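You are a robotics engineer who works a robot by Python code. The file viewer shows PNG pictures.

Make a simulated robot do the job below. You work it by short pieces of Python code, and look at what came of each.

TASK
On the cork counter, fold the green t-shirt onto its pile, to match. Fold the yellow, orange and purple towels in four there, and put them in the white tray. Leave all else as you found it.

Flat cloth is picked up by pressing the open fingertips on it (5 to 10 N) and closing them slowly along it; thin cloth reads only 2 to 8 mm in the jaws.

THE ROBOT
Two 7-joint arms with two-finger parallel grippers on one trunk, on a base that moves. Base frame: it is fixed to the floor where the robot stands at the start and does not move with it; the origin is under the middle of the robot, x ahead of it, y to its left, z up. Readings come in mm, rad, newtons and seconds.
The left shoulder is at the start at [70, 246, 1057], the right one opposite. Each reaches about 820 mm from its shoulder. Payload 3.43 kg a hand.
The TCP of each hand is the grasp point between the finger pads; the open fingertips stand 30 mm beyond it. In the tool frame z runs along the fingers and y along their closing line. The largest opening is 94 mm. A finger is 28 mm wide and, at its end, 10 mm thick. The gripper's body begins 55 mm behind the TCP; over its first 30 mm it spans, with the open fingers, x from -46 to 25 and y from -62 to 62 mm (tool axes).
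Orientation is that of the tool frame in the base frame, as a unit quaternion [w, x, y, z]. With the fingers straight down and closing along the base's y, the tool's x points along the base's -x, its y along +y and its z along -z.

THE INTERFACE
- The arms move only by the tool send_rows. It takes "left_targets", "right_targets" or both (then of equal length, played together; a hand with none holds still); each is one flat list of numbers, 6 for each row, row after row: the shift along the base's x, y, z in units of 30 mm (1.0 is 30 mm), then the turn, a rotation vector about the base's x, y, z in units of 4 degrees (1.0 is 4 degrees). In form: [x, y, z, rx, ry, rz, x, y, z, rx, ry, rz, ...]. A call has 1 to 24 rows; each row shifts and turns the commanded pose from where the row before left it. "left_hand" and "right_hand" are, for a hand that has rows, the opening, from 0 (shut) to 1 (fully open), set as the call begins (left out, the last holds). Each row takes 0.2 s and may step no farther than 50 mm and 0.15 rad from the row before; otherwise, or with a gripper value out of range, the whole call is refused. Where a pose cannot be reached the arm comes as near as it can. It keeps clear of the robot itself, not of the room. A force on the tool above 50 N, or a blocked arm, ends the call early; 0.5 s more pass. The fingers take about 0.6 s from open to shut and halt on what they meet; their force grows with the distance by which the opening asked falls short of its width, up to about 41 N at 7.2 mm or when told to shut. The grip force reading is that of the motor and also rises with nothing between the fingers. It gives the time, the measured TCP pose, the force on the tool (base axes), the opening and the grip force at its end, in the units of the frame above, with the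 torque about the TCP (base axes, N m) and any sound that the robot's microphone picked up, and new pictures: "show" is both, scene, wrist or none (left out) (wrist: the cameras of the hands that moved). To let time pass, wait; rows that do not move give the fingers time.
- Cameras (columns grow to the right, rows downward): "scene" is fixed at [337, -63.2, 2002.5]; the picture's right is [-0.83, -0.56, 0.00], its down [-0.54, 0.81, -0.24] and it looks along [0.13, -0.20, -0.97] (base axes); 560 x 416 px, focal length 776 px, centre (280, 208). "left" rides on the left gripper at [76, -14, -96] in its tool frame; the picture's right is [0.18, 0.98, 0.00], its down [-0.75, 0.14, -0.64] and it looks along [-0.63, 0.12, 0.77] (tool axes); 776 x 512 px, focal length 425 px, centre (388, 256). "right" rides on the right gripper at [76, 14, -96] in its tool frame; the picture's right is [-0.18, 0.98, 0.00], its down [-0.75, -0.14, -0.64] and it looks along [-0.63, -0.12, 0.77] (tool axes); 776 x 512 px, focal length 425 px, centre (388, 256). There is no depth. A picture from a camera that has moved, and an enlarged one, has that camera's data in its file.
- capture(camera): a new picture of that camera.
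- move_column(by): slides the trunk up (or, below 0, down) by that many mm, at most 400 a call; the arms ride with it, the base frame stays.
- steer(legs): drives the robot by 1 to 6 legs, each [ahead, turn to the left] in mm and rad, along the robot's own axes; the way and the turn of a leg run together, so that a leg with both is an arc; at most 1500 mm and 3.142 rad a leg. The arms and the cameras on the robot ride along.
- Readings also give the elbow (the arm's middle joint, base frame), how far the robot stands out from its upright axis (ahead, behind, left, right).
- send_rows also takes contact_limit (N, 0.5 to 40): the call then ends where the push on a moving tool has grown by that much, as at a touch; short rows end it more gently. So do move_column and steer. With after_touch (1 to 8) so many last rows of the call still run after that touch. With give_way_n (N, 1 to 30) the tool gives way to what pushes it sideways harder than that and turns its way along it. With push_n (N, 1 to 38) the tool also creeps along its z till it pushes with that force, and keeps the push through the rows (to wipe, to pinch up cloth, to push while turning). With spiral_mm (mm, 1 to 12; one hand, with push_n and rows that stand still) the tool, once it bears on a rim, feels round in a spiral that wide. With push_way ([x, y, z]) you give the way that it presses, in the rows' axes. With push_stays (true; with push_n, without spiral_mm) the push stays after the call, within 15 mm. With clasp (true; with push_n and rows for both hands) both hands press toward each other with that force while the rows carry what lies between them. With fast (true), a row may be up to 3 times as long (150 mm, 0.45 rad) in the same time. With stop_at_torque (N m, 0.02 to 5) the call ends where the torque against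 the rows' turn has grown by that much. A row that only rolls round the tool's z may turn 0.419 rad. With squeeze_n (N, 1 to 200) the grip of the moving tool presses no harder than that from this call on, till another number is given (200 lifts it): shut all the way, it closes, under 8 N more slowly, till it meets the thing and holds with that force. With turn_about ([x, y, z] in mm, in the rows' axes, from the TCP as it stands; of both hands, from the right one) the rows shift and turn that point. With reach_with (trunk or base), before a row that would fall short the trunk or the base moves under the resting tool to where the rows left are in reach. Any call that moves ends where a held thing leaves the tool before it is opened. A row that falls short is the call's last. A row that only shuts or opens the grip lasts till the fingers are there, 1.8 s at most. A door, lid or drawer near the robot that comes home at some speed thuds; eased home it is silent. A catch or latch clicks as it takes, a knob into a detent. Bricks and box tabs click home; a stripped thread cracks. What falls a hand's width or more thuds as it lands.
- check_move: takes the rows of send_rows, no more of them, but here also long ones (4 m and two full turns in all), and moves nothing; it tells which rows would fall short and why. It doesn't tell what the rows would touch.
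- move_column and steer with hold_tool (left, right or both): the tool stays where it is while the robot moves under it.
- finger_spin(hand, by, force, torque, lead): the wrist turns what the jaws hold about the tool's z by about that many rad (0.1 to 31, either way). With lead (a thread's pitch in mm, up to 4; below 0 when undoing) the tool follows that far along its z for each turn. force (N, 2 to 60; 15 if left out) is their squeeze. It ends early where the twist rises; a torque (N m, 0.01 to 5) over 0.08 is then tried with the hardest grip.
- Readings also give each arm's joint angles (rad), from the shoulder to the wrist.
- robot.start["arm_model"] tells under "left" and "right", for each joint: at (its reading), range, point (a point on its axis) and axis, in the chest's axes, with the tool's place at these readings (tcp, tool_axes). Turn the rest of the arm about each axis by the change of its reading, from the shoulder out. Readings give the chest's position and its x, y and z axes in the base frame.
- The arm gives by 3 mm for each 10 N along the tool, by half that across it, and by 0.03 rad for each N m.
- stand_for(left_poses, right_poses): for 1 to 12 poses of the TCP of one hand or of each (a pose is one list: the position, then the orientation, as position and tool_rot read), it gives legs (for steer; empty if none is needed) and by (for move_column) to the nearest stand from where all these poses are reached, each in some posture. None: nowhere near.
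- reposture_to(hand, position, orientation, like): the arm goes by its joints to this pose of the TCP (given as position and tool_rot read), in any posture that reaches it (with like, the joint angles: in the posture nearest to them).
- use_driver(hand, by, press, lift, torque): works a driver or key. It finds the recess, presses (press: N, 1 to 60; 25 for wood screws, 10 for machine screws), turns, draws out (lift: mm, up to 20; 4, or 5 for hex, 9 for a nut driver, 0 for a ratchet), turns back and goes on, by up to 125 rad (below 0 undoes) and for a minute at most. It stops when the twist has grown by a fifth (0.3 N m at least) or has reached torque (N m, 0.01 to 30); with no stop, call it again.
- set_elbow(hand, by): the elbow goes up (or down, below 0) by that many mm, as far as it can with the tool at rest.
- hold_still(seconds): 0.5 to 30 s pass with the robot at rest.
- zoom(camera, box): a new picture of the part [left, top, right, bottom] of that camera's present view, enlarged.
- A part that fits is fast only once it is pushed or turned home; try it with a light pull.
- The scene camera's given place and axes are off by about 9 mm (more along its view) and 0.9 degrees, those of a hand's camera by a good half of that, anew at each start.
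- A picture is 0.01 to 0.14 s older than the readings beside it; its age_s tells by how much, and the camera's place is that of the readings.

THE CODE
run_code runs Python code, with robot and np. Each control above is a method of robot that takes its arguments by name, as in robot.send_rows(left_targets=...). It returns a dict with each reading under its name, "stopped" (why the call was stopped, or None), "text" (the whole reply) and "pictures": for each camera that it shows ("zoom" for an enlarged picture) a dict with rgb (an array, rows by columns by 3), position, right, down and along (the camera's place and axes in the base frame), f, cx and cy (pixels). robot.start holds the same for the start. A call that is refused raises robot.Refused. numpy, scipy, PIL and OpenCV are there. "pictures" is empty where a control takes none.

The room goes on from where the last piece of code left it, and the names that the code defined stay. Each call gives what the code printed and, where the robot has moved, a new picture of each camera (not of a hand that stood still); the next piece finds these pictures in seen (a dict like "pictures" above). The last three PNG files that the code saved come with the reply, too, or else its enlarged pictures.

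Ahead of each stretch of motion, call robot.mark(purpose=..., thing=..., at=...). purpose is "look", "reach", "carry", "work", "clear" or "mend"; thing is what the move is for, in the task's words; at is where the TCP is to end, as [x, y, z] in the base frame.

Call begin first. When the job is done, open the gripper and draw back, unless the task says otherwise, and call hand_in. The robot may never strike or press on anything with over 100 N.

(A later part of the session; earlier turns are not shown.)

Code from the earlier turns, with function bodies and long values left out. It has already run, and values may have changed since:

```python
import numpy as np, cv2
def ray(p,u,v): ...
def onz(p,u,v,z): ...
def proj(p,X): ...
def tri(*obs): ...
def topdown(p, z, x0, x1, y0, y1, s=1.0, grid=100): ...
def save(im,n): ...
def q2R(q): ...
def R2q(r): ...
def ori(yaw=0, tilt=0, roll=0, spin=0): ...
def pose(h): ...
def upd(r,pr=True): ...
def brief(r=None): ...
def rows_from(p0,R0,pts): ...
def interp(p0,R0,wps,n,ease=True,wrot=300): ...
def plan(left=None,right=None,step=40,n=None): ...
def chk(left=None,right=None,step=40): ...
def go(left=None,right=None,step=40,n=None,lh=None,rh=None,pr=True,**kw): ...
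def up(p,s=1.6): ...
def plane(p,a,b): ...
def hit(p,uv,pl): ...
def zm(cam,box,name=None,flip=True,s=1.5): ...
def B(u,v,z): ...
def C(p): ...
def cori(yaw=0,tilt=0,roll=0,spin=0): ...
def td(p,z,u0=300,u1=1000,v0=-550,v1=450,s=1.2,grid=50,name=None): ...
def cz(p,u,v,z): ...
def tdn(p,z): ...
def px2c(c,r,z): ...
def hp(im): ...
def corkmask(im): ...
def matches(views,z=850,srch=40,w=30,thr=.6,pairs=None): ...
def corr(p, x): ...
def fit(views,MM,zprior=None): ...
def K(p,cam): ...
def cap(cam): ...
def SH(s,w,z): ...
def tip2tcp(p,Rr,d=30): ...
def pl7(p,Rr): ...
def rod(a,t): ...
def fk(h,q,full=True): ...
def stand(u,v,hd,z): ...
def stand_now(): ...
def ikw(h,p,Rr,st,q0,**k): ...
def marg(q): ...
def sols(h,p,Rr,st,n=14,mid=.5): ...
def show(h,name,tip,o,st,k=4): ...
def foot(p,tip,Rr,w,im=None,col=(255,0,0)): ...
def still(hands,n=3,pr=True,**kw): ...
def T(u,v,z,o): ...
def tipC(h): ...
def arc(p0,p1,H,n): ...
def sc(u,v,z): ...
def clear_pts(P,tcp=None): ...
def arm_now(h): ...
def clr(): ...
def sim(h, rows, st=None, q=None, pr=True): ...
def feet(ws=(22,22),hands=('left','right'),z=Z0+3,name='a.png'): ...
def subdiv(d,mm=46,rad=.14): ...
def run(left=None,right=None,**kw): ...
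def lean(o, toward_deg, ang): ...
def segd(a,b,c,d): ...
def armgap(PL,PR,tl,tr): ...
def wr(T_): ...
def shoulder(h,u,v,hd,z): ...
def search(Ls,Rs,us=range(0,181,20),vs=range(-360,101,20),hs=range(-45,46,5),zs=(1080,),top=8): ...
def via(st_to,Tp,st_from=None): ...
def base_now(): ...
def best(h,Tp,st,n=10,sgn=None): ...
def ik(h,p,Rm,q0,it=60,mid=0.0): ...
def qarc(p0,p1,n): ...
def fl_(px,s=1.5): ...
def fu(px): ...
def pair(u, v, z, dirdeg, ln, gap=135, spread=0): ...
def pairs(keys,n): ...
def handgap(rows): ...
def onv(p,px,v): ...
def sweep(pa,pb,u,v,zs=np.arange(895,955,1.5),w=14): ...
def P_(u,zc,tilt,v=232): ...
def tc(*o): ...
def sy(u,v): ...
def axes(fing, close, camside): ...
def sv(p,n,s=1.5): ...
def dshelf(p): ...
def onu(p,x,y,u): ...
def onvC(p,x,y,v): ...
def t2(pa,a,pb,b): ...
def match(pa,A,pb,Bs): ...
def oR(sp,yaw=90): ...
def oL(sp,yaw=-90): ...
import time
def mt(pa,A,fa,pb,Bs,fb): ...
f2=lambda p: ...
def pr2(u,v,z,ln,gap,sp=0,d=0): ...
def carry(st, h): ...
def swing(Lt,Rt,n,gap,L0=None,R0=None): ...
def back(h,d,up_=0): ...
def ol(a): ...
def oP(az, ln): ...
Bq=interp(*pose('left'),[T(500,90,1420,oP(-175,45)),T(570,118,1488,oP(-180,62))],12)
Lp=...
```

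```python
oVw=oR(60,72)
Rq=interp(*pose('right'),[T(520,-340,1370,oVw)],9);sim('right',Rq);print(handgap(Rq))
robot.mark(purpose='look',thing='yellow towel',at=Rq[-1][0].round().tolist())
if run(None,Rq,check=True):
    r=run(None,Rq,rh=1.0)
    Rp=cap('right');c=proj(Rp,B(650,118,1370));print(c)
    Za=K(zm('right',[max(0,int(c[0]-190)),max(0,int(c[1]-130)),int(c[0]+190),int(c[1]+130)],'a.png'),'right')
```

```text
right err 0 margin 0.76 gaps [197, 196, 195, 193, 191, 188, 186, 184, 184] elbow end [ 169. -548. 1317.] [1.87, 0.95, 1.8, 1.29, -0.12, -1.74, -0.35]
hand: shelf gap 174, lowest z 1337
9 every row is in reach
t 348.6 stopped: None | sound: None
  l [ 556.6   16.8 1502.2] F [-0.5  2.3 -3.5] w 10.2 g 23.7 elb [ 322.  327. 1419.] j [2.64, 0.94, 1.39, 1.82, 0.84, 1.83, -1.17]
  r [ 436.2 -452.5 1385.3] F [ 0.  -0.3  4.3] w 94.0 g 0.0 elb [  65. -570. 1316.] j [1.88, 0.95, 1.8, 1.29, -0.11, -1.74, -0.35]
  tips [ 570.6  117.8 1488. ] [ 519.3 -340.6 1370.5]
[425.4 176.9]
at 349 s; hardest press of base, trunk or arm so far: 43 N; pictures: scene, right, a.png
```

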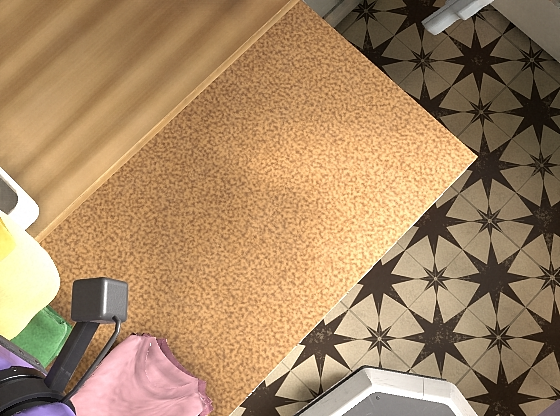

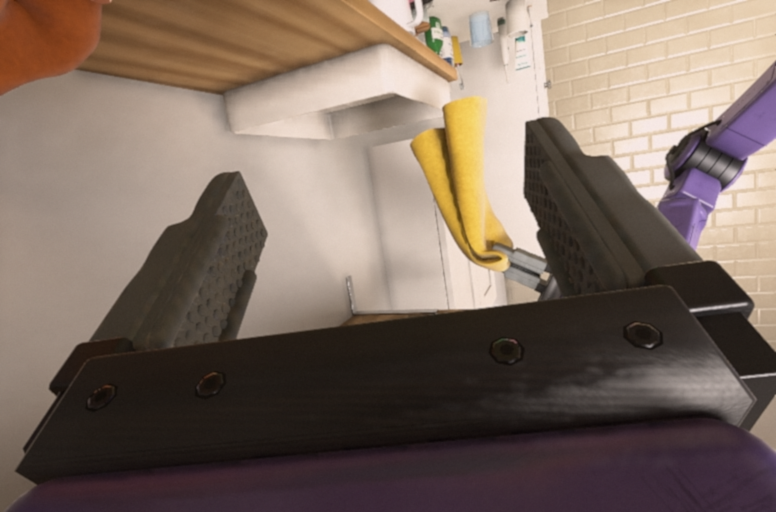

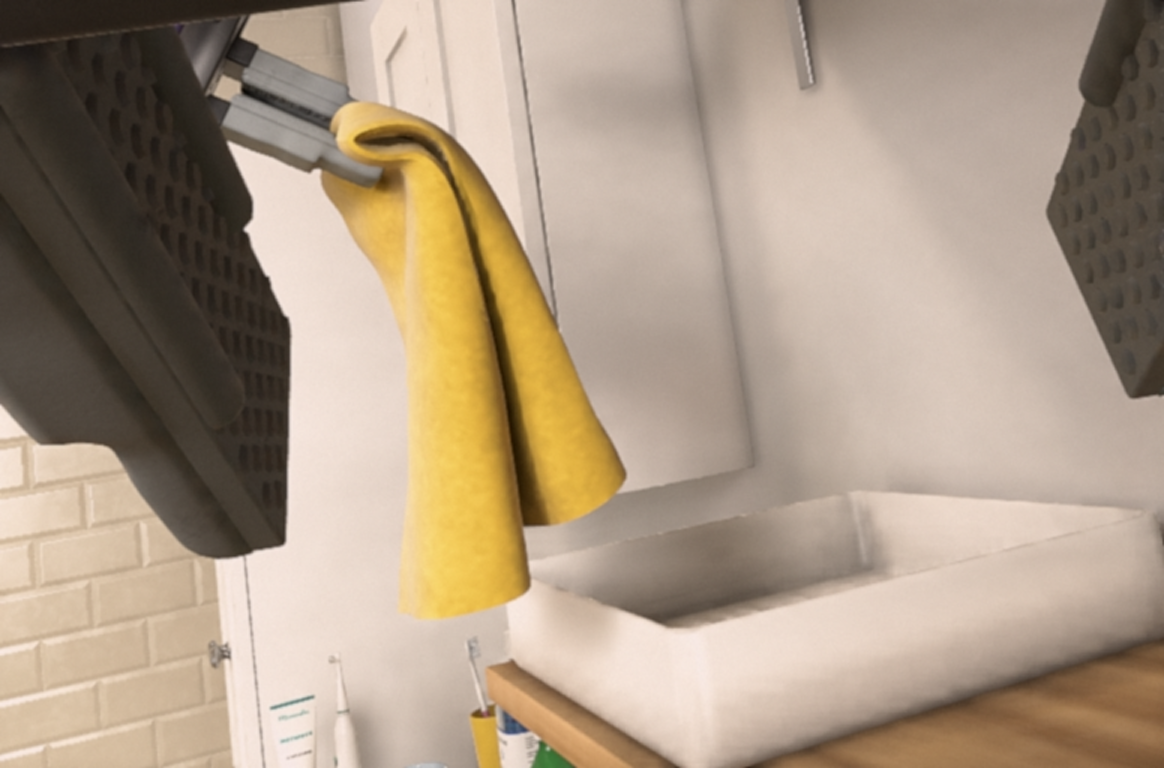

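```python
for n,px in (('bot1',(402,612)),('bot2',(440,618)),('bot3',(530,587)),('top1',(545,525)),('top2',(626,475)),('fold',(335,125)),('rim',(700,630))):
    print(n,[onvC(Za,*fl_(px),v).round().tolist() for v in (40,60,118,185)])
```

```text
bot1 [[541.0, 40.0, 1293.0], [544.0, 60.0, 1290.0], [553.0, 118.0, 1282.0], [563.0, 185.0, 1272.0]]
bot2 [[555.0, 40.0, 1288.0], [559.0, 60.0, 1285.0], [569.0, 118.0, 1276.0], [581.0, 185.0, 1265.0]]
bot3 [[592.0, 40.0, 1292.0], [597.0, 60.0, 1289.0], [612.0, 118.0, 1280.0], [629.0, 185.0, 1270.0]]
top1 [[602.0, 40.0, 1315.0], [607.0, 60.0, 1313.0], [623.0, 118.0, 1306.0], [641.0, 185.0, 1299.0]]
top2 [[639.0, 40.0, 1328.0], [646.0, 60.0, 1327.0], [666.0, 118.0, 1322.0], [689.0, 185.0, 1317.0]]
fold [[535.0, 40.0, 1489.0], [538.0, 60.0, 1493.0], [547.0, 118.0, 1506.0], [556.0, 185.0, 1522.0]]
rim [[662.0, 40.0, 1260.0], [670.0, 60.0, 1256.0], [693.0, 118.0, 1243.0], [719.0, 185.0, 1229.0]]
at 349 s; hardest press of base, trunk or arm so far: 43 N; pictures: none, as the robot has not moved
```

```python
Cq=interp(*pose('left'),[T(700,122,1484,oP(-180,70)),T(790,122,1445,oP(-180,72)),T(835,122,1420,oP(-180,72)),T(868,122,1410,oP(-180,72))],11)
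sim('left',Cq);print(handgap(Cq))
robot.mark(purpose='carry',thing='yellow towel',at=T(692,121,1266,oP(-180,28))[0].round().tolist())
if run(Cq,check=True):
    r=run(Cq);clr()
    Za=K(zm('right',[190,20,500,260],'a.png'),'right')
```

```text
left err 0 margin 0.36 gaps [155, 132, 111, 93, 82, 82, 86, 90, 99, 110, 115] elbow end [ 377.  265. 1365.] [2.03, 0.55, 1.43, 0.91, 0.82, 0.98, -1.09]
hand: shelf gap 67, lowest z 1377
11 every row is in reach
t 351.3 stopped: None | sound: None
  l [ 847.3  -33.2 1419.2] F [-1.   2.  -3.3] w 10.2 g 23.7 elb [ 418.  192. 1367.] j [2.04, 0.55, 1.41, 0.92, 0.81, 0.98, -1.07]
  r [ 436.6 -452.5 1385.1] F [-0.3 -0.4  4.6] w 94.0 g 0.0 elb [  66. -570. 1316.] j [1.88, 0.95, 1.8, 1.29, -0.11, -1.74, -0.35]
  tips [ 867.7  121.9 1410. ] [ 519.8 -340.6 1370.2]
   left elbow [ 376.  265. 1367.] wrist [ 659.  121. 1477.] shelf gap [246. 116. 118.]
   right elbow [ 168. -548. 1316.] wrist [ 461. -522. 1479.] shelf gap [421. 185. 187.]
at 351 s; hardest press of base, trunk or arm so far: 43 N; pictures: scene, left, a.png
```

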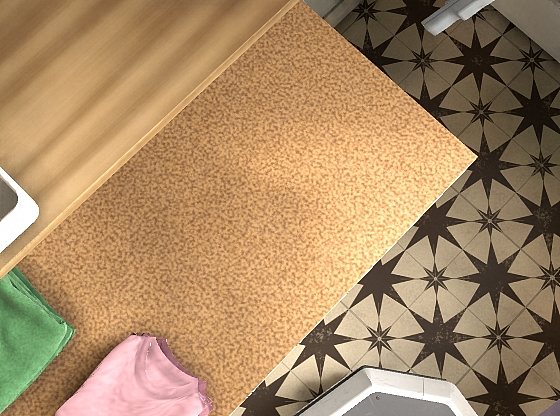

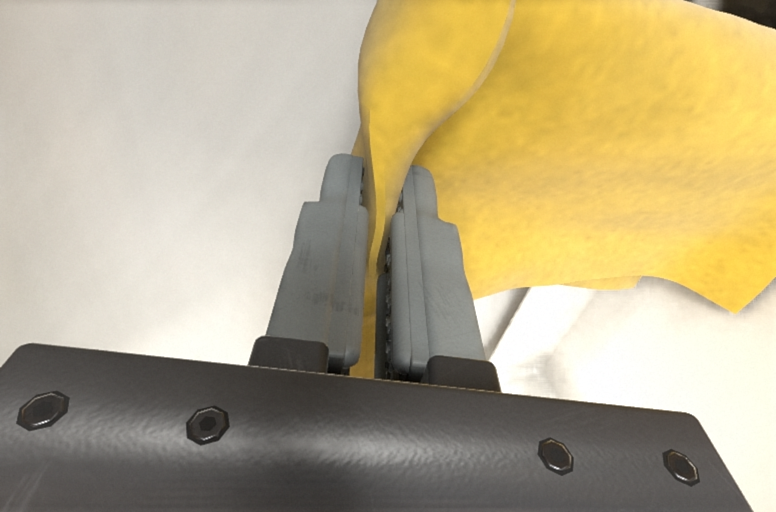

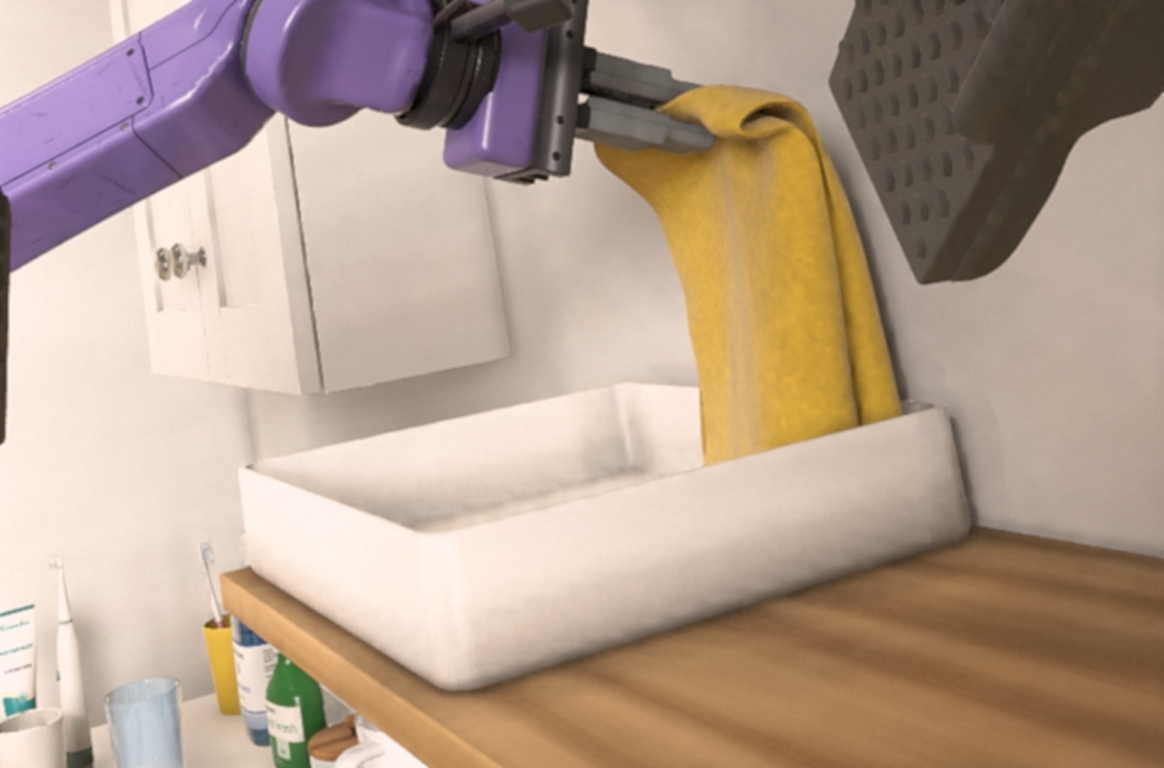

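```python
Lp=cap('left')
for px in ((733,313),(775,280),(660,278),(640,288),(776,30),(700,5)):
    print(px,[cz(Lp,*px,z).round().tolist() for z in (1212,1225,1260)])
Zb=K(zm('left',[480,150,776,400],'b.png',flip=False),'left')
td(Lp,1212,700,940,20,300,3.5,25,'a.png')
```

```text
(733, 313) [[835.0, 176.0, 1212.0], [831.0, 170.0, 1225.0], [819.0, 151.0, 1260.0]]
(775, 280) [[833.0, 150.0, 1212.0], [829.0, 145.0, 1225.0], [817.0, 130.0, 1260.0]]
(660, 278) [[875.0, 190.0, 1212.0], [869.0, 183.0, 1225.0], [852.0, 162.0, 1260.0]]
(640, 288) [[881.0, 205.0, 1212.0], [874.0, 196.0, 1225.0], [856.0, 174.0, 1260.0]]
(776, 30) [[907.0, 59.0, 1212.0], [899.0, 59.0, 1225.0], [877.0, 57.0, 1260.0]]
(700, 5) [[951.0, 59.0, 1212.0], [941.0, 58.0, 1225.0], [913.0, 57.0, 1260.0]]
at 352 s; hardest press of base, trunk or arm so far: 43 N; pictures: b.png, a.png
```

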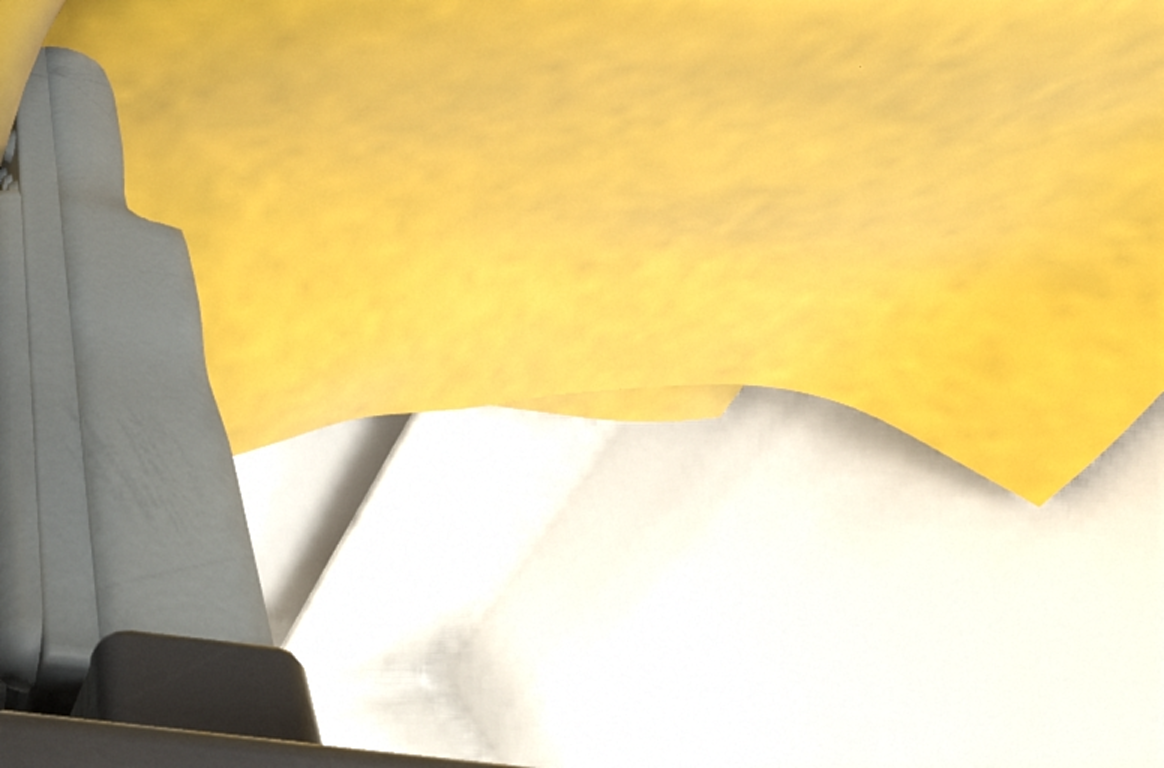

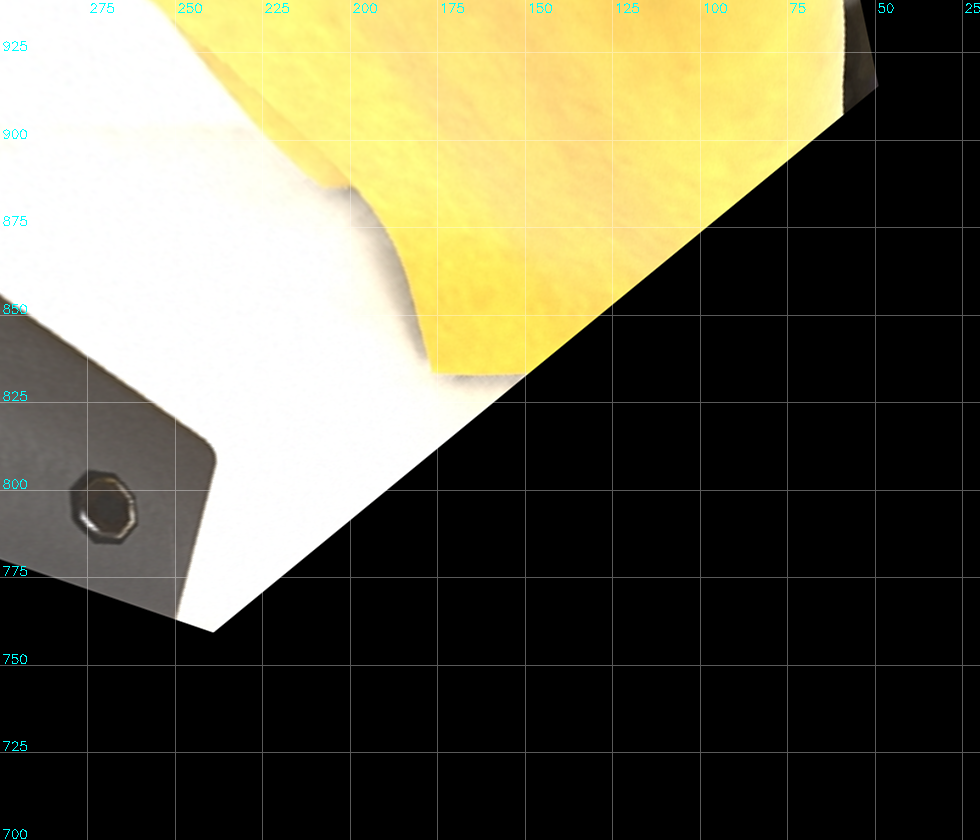

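```python
r=run([T(872,122,1422,oP(-180,72)),T(876,122,1432,oP(-180,73)),T(876,122,1432,oP(-180,73))])
Lp=cap('left');td(Lp,1215,700,940,20,300,2.5,25,'c.png')
Dq=interp(*pose('left'),[T(868,122,1418,oP(-180,72)),T(845,122,1392,oP(-180,68)),T(810,122,1355,oP(-180,60)),T(762,122,1312,oP(-180,48))],9)
sim('left',Dq);print(handgap(Dq))
r=run(Dq)
Za=K(zm('right',[190,20,500,260],'a.png'),'right')
```

```text
t 354.2 stopped: None | sound: None
  l [ 855.9  -34.2 1442. ] F [-0.7  2.2 -3.9] w 10.2 g 23.2 elb [ 417.  173. 1372.] j [2.04, 0.48, 1.44, 0.78, 0.88, 0.95, -1.17]
  r [ 436.8 -452.5 1385. ] F [-0.2  0.   4.3] w 94.0 g 0.0 elb [  66. -570. 1316.] j [1.88, 0.95, 1.8, 1.29, -0.11, -1.74, -0.35]
  tips [ 876.5  122.2 1433.3] [ 520.  -340.6 1370.1]
left err 0 margin 0.81 gaps [103, 111, 118, 122, 126, 129, 131, 134, 136] elbow end [ 347.  326. 1370.] [2.15, 0.77, 1.32, 1.36, 0.95, 1.42, -1.17]
hand: shelf gap 114, lowest z 1322
t 356.8 stopped: None | sound: None
  l [ 748.5  -14.6 1332. ] F [-0.3  1.  -1.5] w 10.2 g 22.4 elb [ 400.  258. 1369.] j [2.14, 0.77, 1.33, 1.36, 0.94, 1.42, -1.16]
  r [ 436.7 -452.2 1385.1] F [-0.4 -0.5  4.6] w 94.0 g 0.1 elb [  66. -569. 1316.] j [1.88, 0.95, 1.8, 1.29, -0.11, -1.74, -0.35]
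  tips [ 761.   122.1 1312. ] [ 519.8 -340.3 1370.2]
at 357 s; hardest press of base, trunk or arm so far: 43 N; pictures: scene, left, c.png, a.png
```

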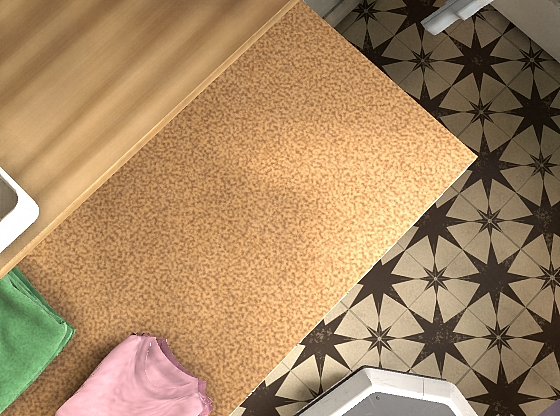

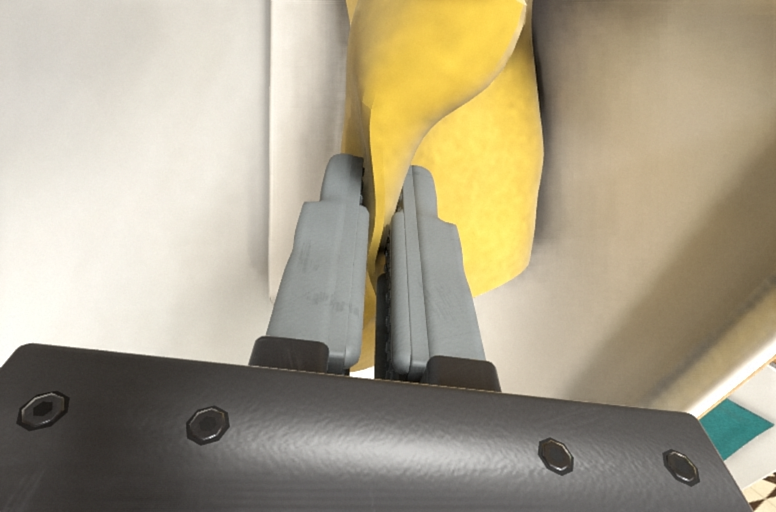

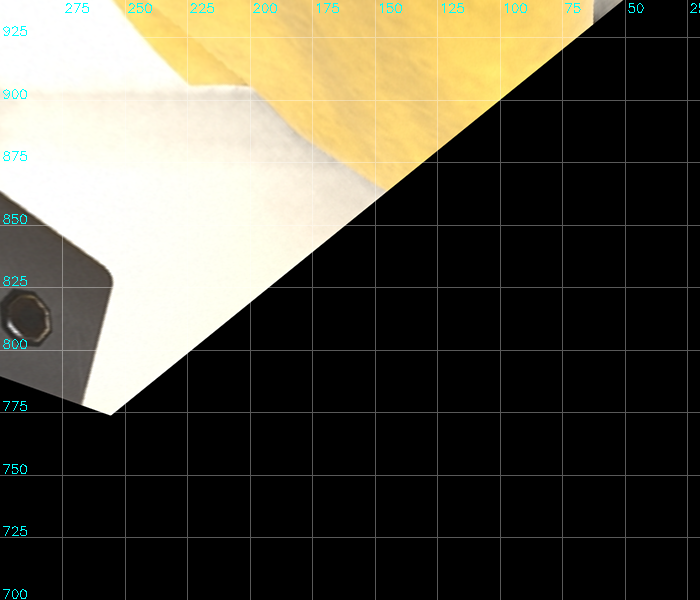

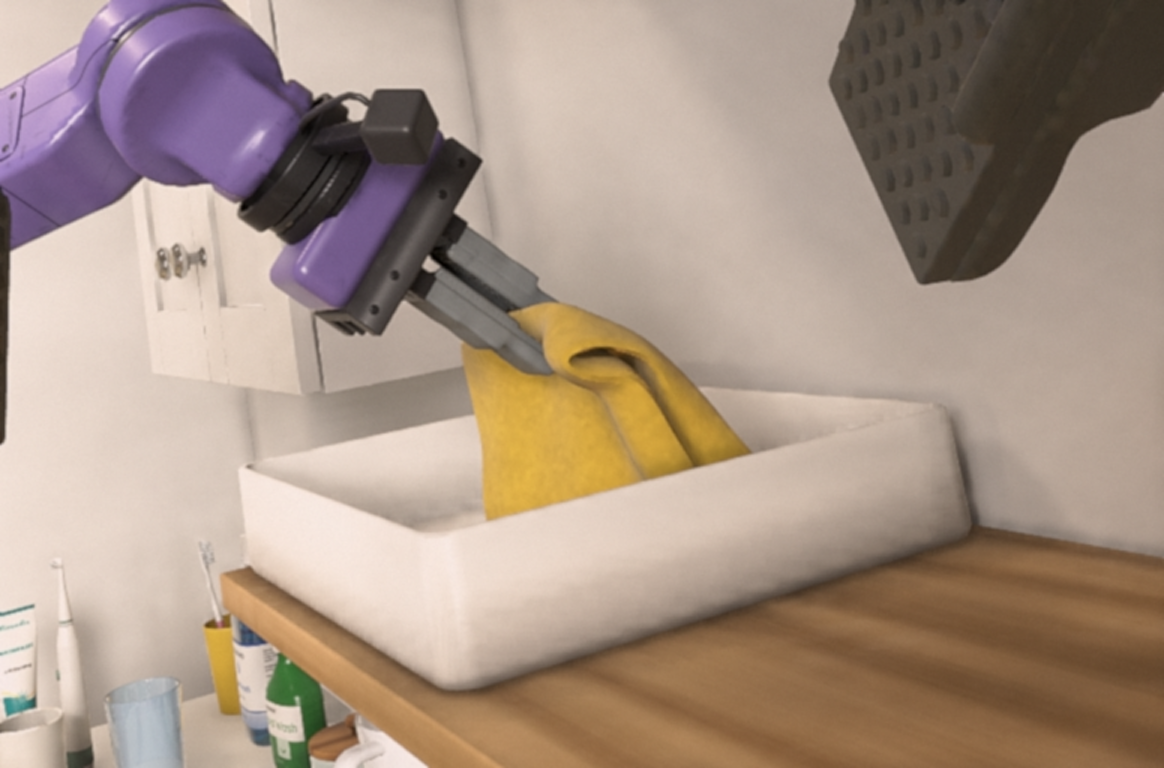

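```python
Dq=interp(*pose('left'),[T(715,122,1288,oP(-180,40)),T(680,122,1283,oP(-180,32)),T(688,122,1268,oP(-180,25)),T(695,122,1258,oP(-180,20))],9)
r=run(Dq)
Zb=K(zm('right',[230,20,470,200],'b.png'),'right')
robot.mark(purpose='clear',thing='yellow towel',at=T(670,110,1380,oP(-180,25))[0].round().tolist())
still(['left'],2,left_hand=32/94,pr=False)
r=run(interp(*pose('left'),[T(684,122,1292,oP(-180,20)),T(690,80,1375,oP(-180,28))],6))
Za=K(zm('right',[230,20,470,200],'a.png'),'right')
```

```text
t 359.9 stopped: None | sound: None
  l [ 696.2   -5.5 1286.1] F [-0.7  0.3 -0.4] w 10.0 g 22.6 elb [ 402.  235. 1382.] j [2.18, 0.68, 1.23, 1.21, 1.19, 1.83, -1.49]
  r [ 436.5 -452.5 1385.1] F [-0.3 -0.8  4.5] w 94.0 g 0.1 elb [  66.1 -570.  1316. ] j [1.88, 0.95, 1.8, 1.29, -0.11, -1.74, -0.35]
  tips [ 695.8  121.6 1257.9] [ 519.7 -340.6 1370.2]
t 362.4 stopped: None | sound: None
  l [ 679.3  -43.8 1401.4] F [-0.1  0.5 -0.9] w 32.1 g 0.0 elb [ 381.  193. 1428.] j [2.33, 0.5, 1.25, 1.02, 1.18, 1.92, -1.55]
  r [ 436.6 -452.6 1385. ] F [-0.3 -0.4  4.6] w 94.0 g 0.0 elb [  66.1 -570.  1316. ] j [1.88, 0.95, 1.8, 1.29, -0.11, -1.74, -0.35]
  tips [ 689.9   80.7 1374.9] [ 519.8 -340.7 1370.1]
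at 362 s; hardest press of base, trunk or arm so far: 43 N; pictures: scene, left, b.png, a.png
```

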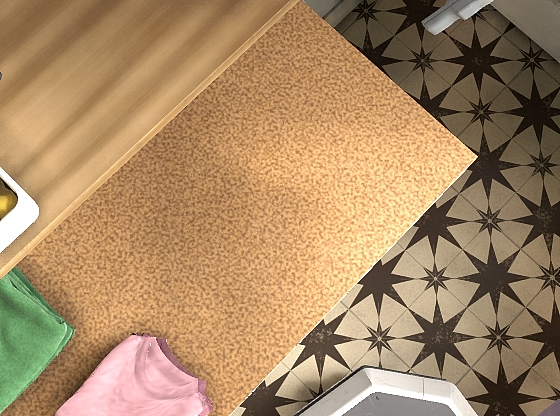

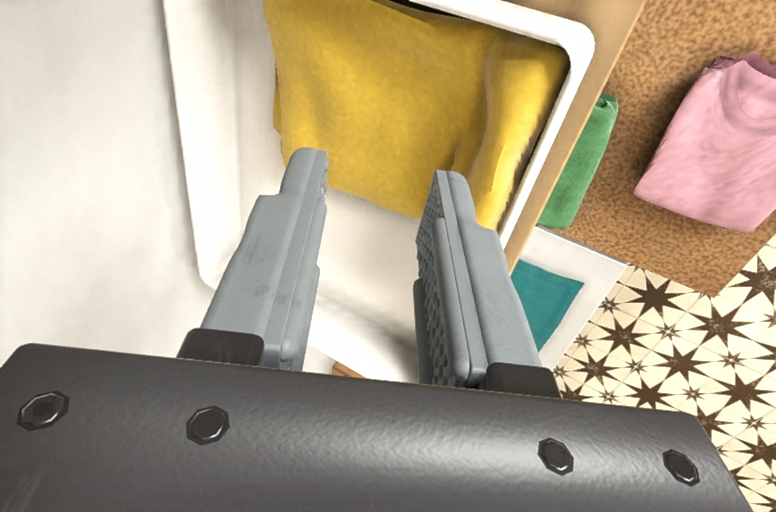

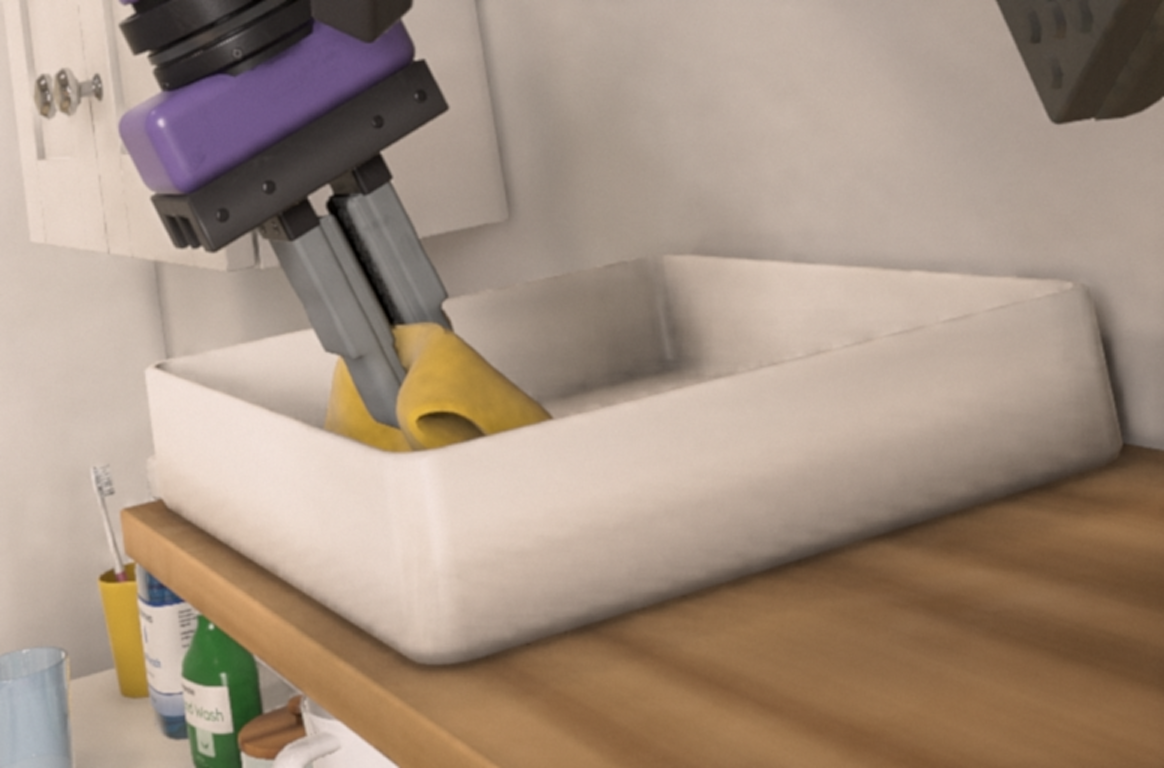

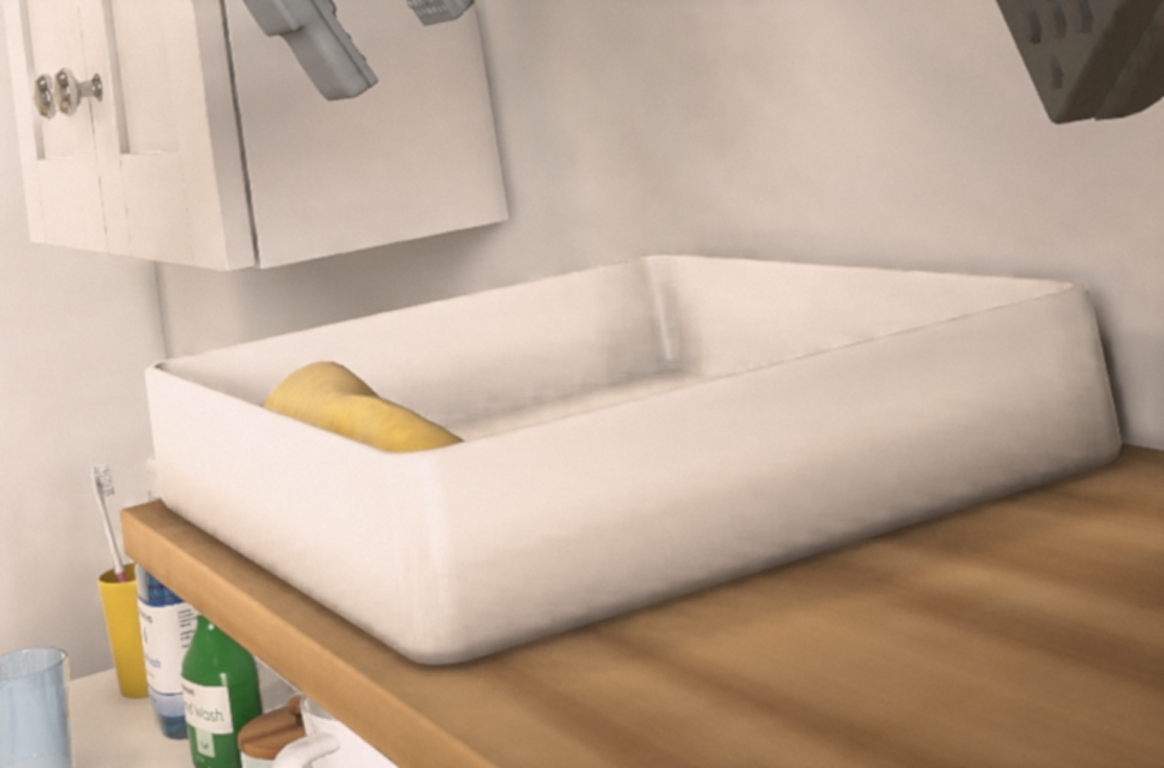

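```python
Lp=cap('left');td(Lp,1230,620,940,0,300,3,25,'a.png')
Zb=K(zm('left',[230,0,620,260],'b.png',flip=False),'left')
for px in ((330,362),(400,410),(270,405)): print([onvC(Za,*fl_(px),v).round().tolist() for v in (60,120,190)])
```

```text
[[643.0, 60.0, 1289.0], [663.0, 120.0, 1280.0], [687.0, 190.0, 1269.0]]
[[663.0, 60.0, 1270.0], [686.0, 120.0, 1259.0], [712.0, 190.0, 1246.0]]
[[623.0, 60.0, 1280.0], [641.0, 120.0, 1270.0], [662.0, 190.0, 1259.0]]
at 362 s; hardest press of base, trunk or arm so far: 43 N; pictures: a.png, b.png
```

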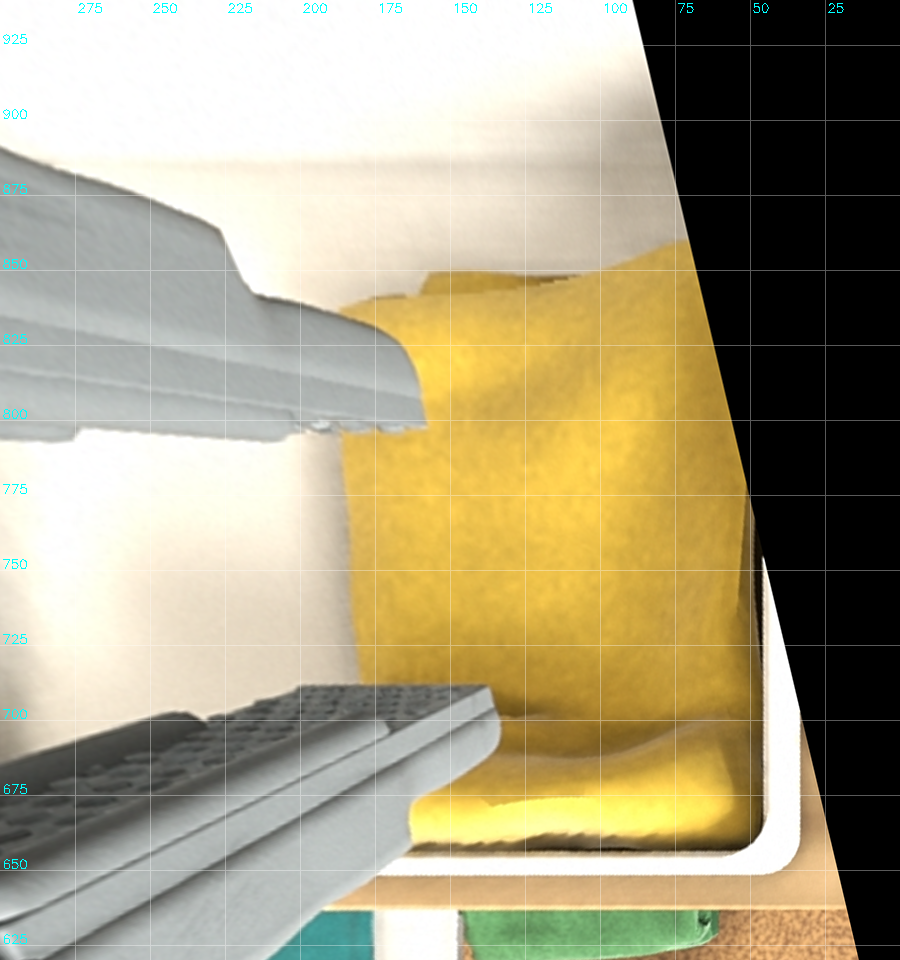

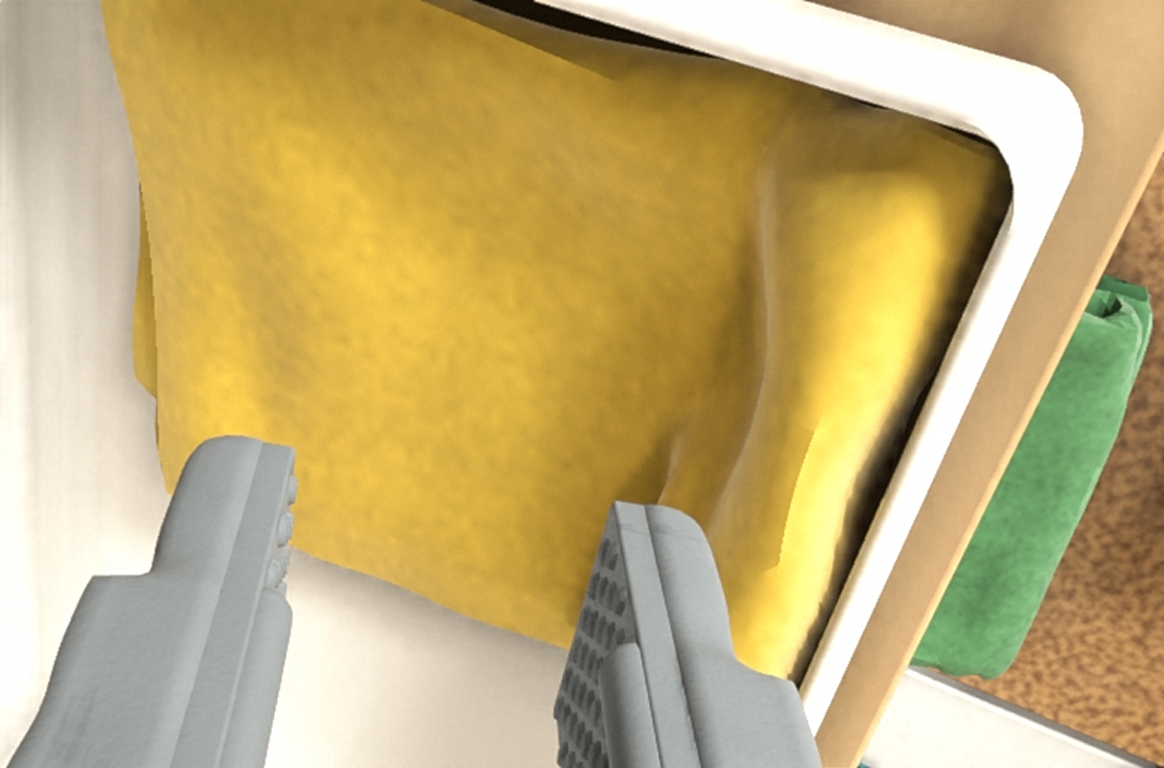

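```python
o=oP(-180,22)
A=interp(*pose('left'),[T(745,118,1300,o),T(762,120,1245,o)],5);sim('left',A)
robot.mark(purpose='work',thing='yellow towel',at=T(797,120,1230,oP(-180,29))[0].round().tolist())
if run(A+[T(762,120,1229,o),T(797,120,1230,oP(-180,29))],check=True):
    r=run(A,lh=12/94)
    r=run([T(762,120,1237,o),T(762,120,1229,o),T(762,120,1222,o)],contact_limit=3)
```

```text
left err 0 margin 0.68 gaps [41, 62, 87, 123, 140] elbow end [ 381.  249. 1366.] [2.05, 0.49, 1.24, 0.82, 1.23, 1.74, -1.62]
7 every row is in reach
t 364.1 stopped: None | sound: None
  l [ 760.   -19.7 1272.7] F [-0.6  0.2 -0.5] w 11.1 g 0.0 elb [ 419.  174. 1367.] j [2.05, 0.48, 1.24, 0.82, 1.23, 1.74, -1.62]
  r [ 436.2 -452.7 1385.1] F [-0.6 -0.2  4.4] w 94.0 g 0.1 elb [  66.1 -570.  1316. ] j [1.88, 0.95, 1.8, 1.29, -0.11, -1.74, -0.35]
  tips [ 762.   119.2 1244.9] [ 519.4 -340.8 1370.2]
t 365.8 stopped: stopped in row 3 (left hand): the force on the tool changed by as much as was asked; the commanded pose now lies on the row's line, as far along as the tool got | sound: None
  l [ 760.4  -18.4 1254. ] F [0.6 0.3 1.2] w 10.9 g 0.1 elb [ 422.  183. 1360.] j [2.03, 0.52, 1.24, 0.88, 1.23, 1.7, -1.58]
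  r [ 436.5 -452.4 1385. ] F [-0.7 -0.1  4.7] w 94.0 g 0.0 elb [  66.1 -570.  1316. ] j [1.88, 0.95, 1.8, 1.29, -0.11, -1.74, -0.35]
  tips [ 762.2  120.4 1226.2] [ 519.7 -340.5 1370.1]
at 366 s; hardest press of base, trunk or arm so far: 43 N; pictures: scene, left
```

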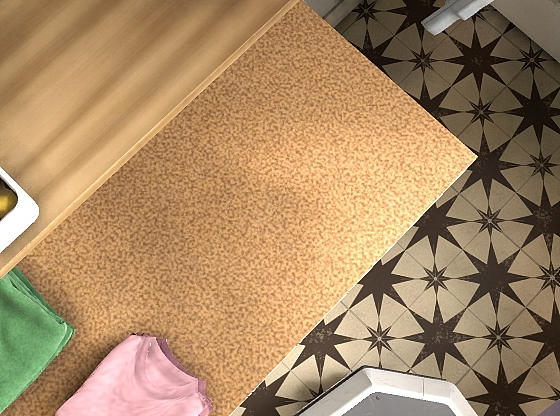

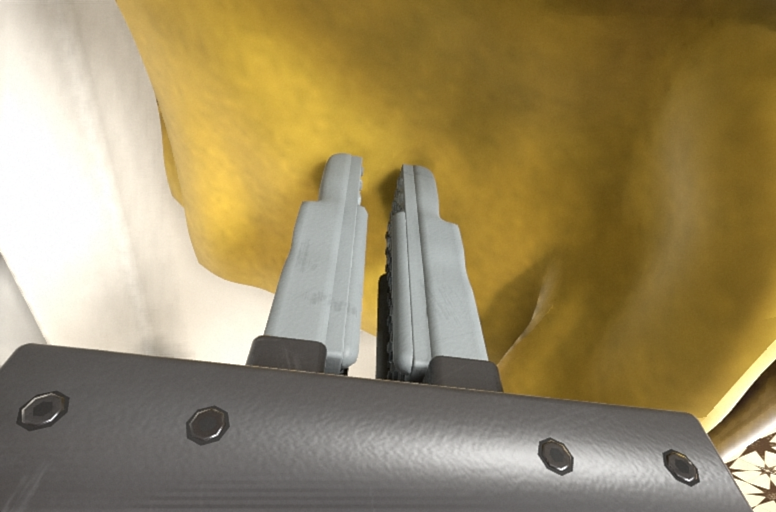

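```python
rows=[T(762+d,120,1224.6+d*.035,oP(-180,22+d*.17)) for d in (0,6,14,22,30,36)]
r=run(rows)
Lq=cap('left')
robot.mark(purpose='clear',thing='yellow towel',at=T(740,70,1370,oP(-180,35))[0].round().tolist())
r=run(interp(*pose('left'),[T(790,120,1260,oP(-180,30)),T(735,75,1370,oP(-180,35))],6),lh=56/94)
Lp=cap('left');td(Lp,1230,620,940,0,300,3,25,'a.png')
Za=K(zm('right',[230,20,470,200],'b.png'),'right')
```

```text
t 367.5 stopped: None | sound: None
  l [ 791.4  -24.7 1253.3] F [-0.8  1.4  2. ] w 10.9 g 0.0 elb [ 426.  166. 1351.] j [1.98, 0.46, 1.27, 0.77, 1.22, 1.57, -1.57]
  r [ 435.8 -452.4 1385.3] F [-0.4 -0.1  4.7] w 94.0 g 0.0 elb [  66.1 -570.  1316. ] j [1.88, 0.95, 1.8, 1.29, -0.11, -1.74, -0.35]
  tips [ 796.7  120.  1226.8] [ 519.  -340.6 1370.4]
t 369.2 stopped: None | sound: None
  l [ 720.5  -57.3 1393.9] F [-0.5  0.2 -0.7] w 56.2 g 0.0 elb [ 391.  179. 1417.] j [2.26, 0.46, 1.26, 0.96, 1.17, 1.73, -1.47]
  r [ 436.8 -452.6 1384.9] F [-0.2 -0.6  4.8] w 94.0 g 0.1 elb [  66.1 -570.  1316. ] j [1.88, 0.95, 1.8, 1.29, -0.11, -1.74, -0.35]
  tips [ 736.2   74.9 1369.4] [ 520.  -340.6 1370. ]
at 369 s; hardest press of base, trunk or arm so far: 43 N; pictures: scene, left, a.png, b.png
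```

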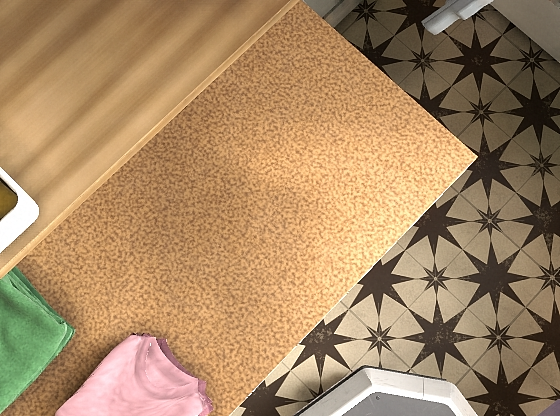

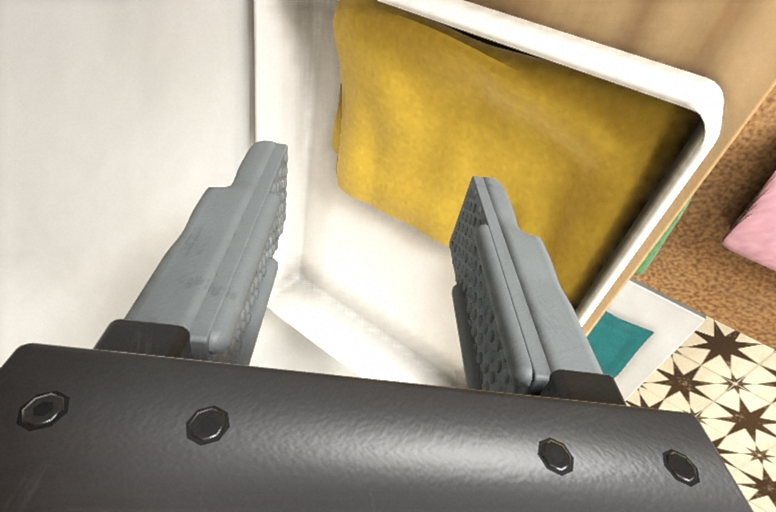

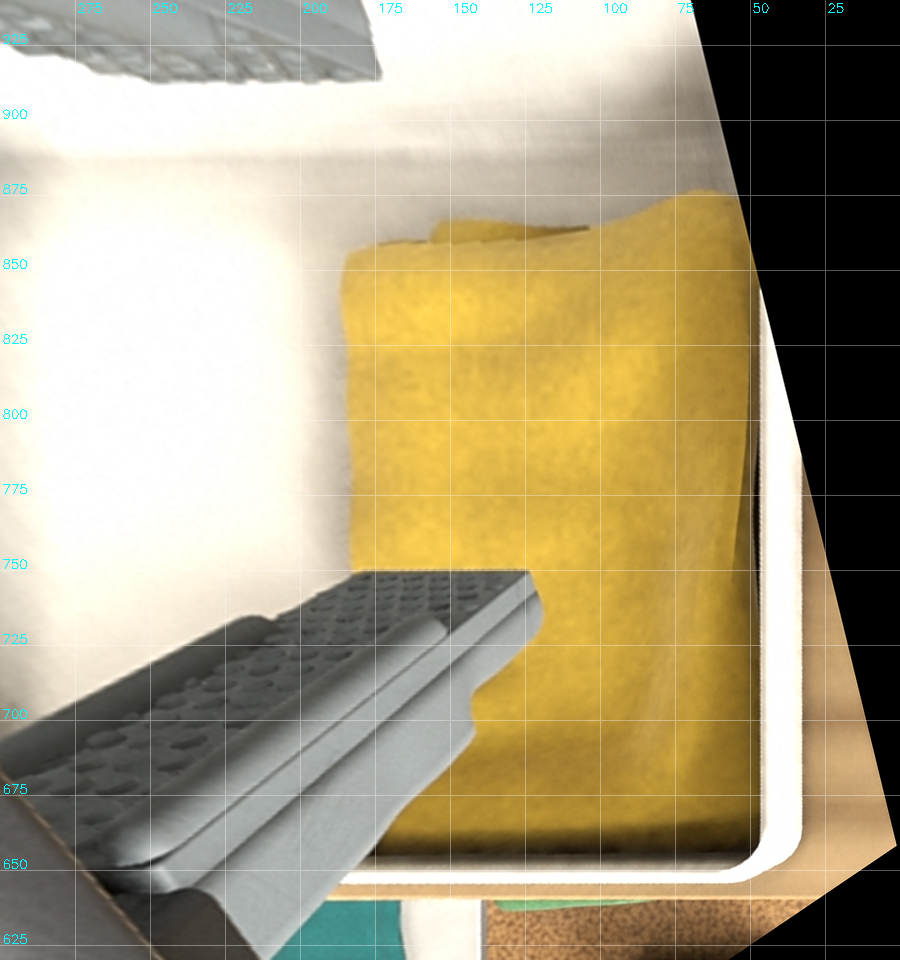

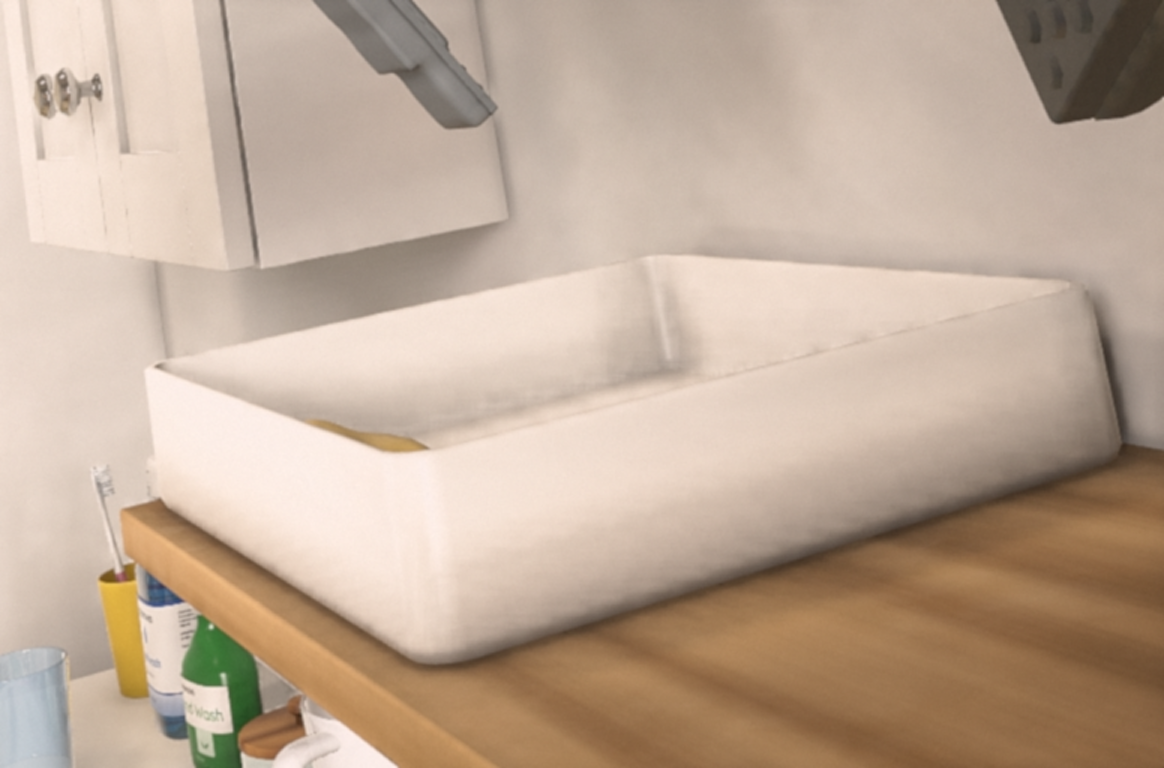

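```python
Zb=K(zm('left',[280,0,560,260],'b.png',flip=False),'left')
save(cv2.resize(Lq['rgb'],None,fx=1.5,fy=1.5),'a.png')
```

```text
at 369 s; hardest press of base, trunk or arm so far: 43 N; pictures: b.png, a.png
```

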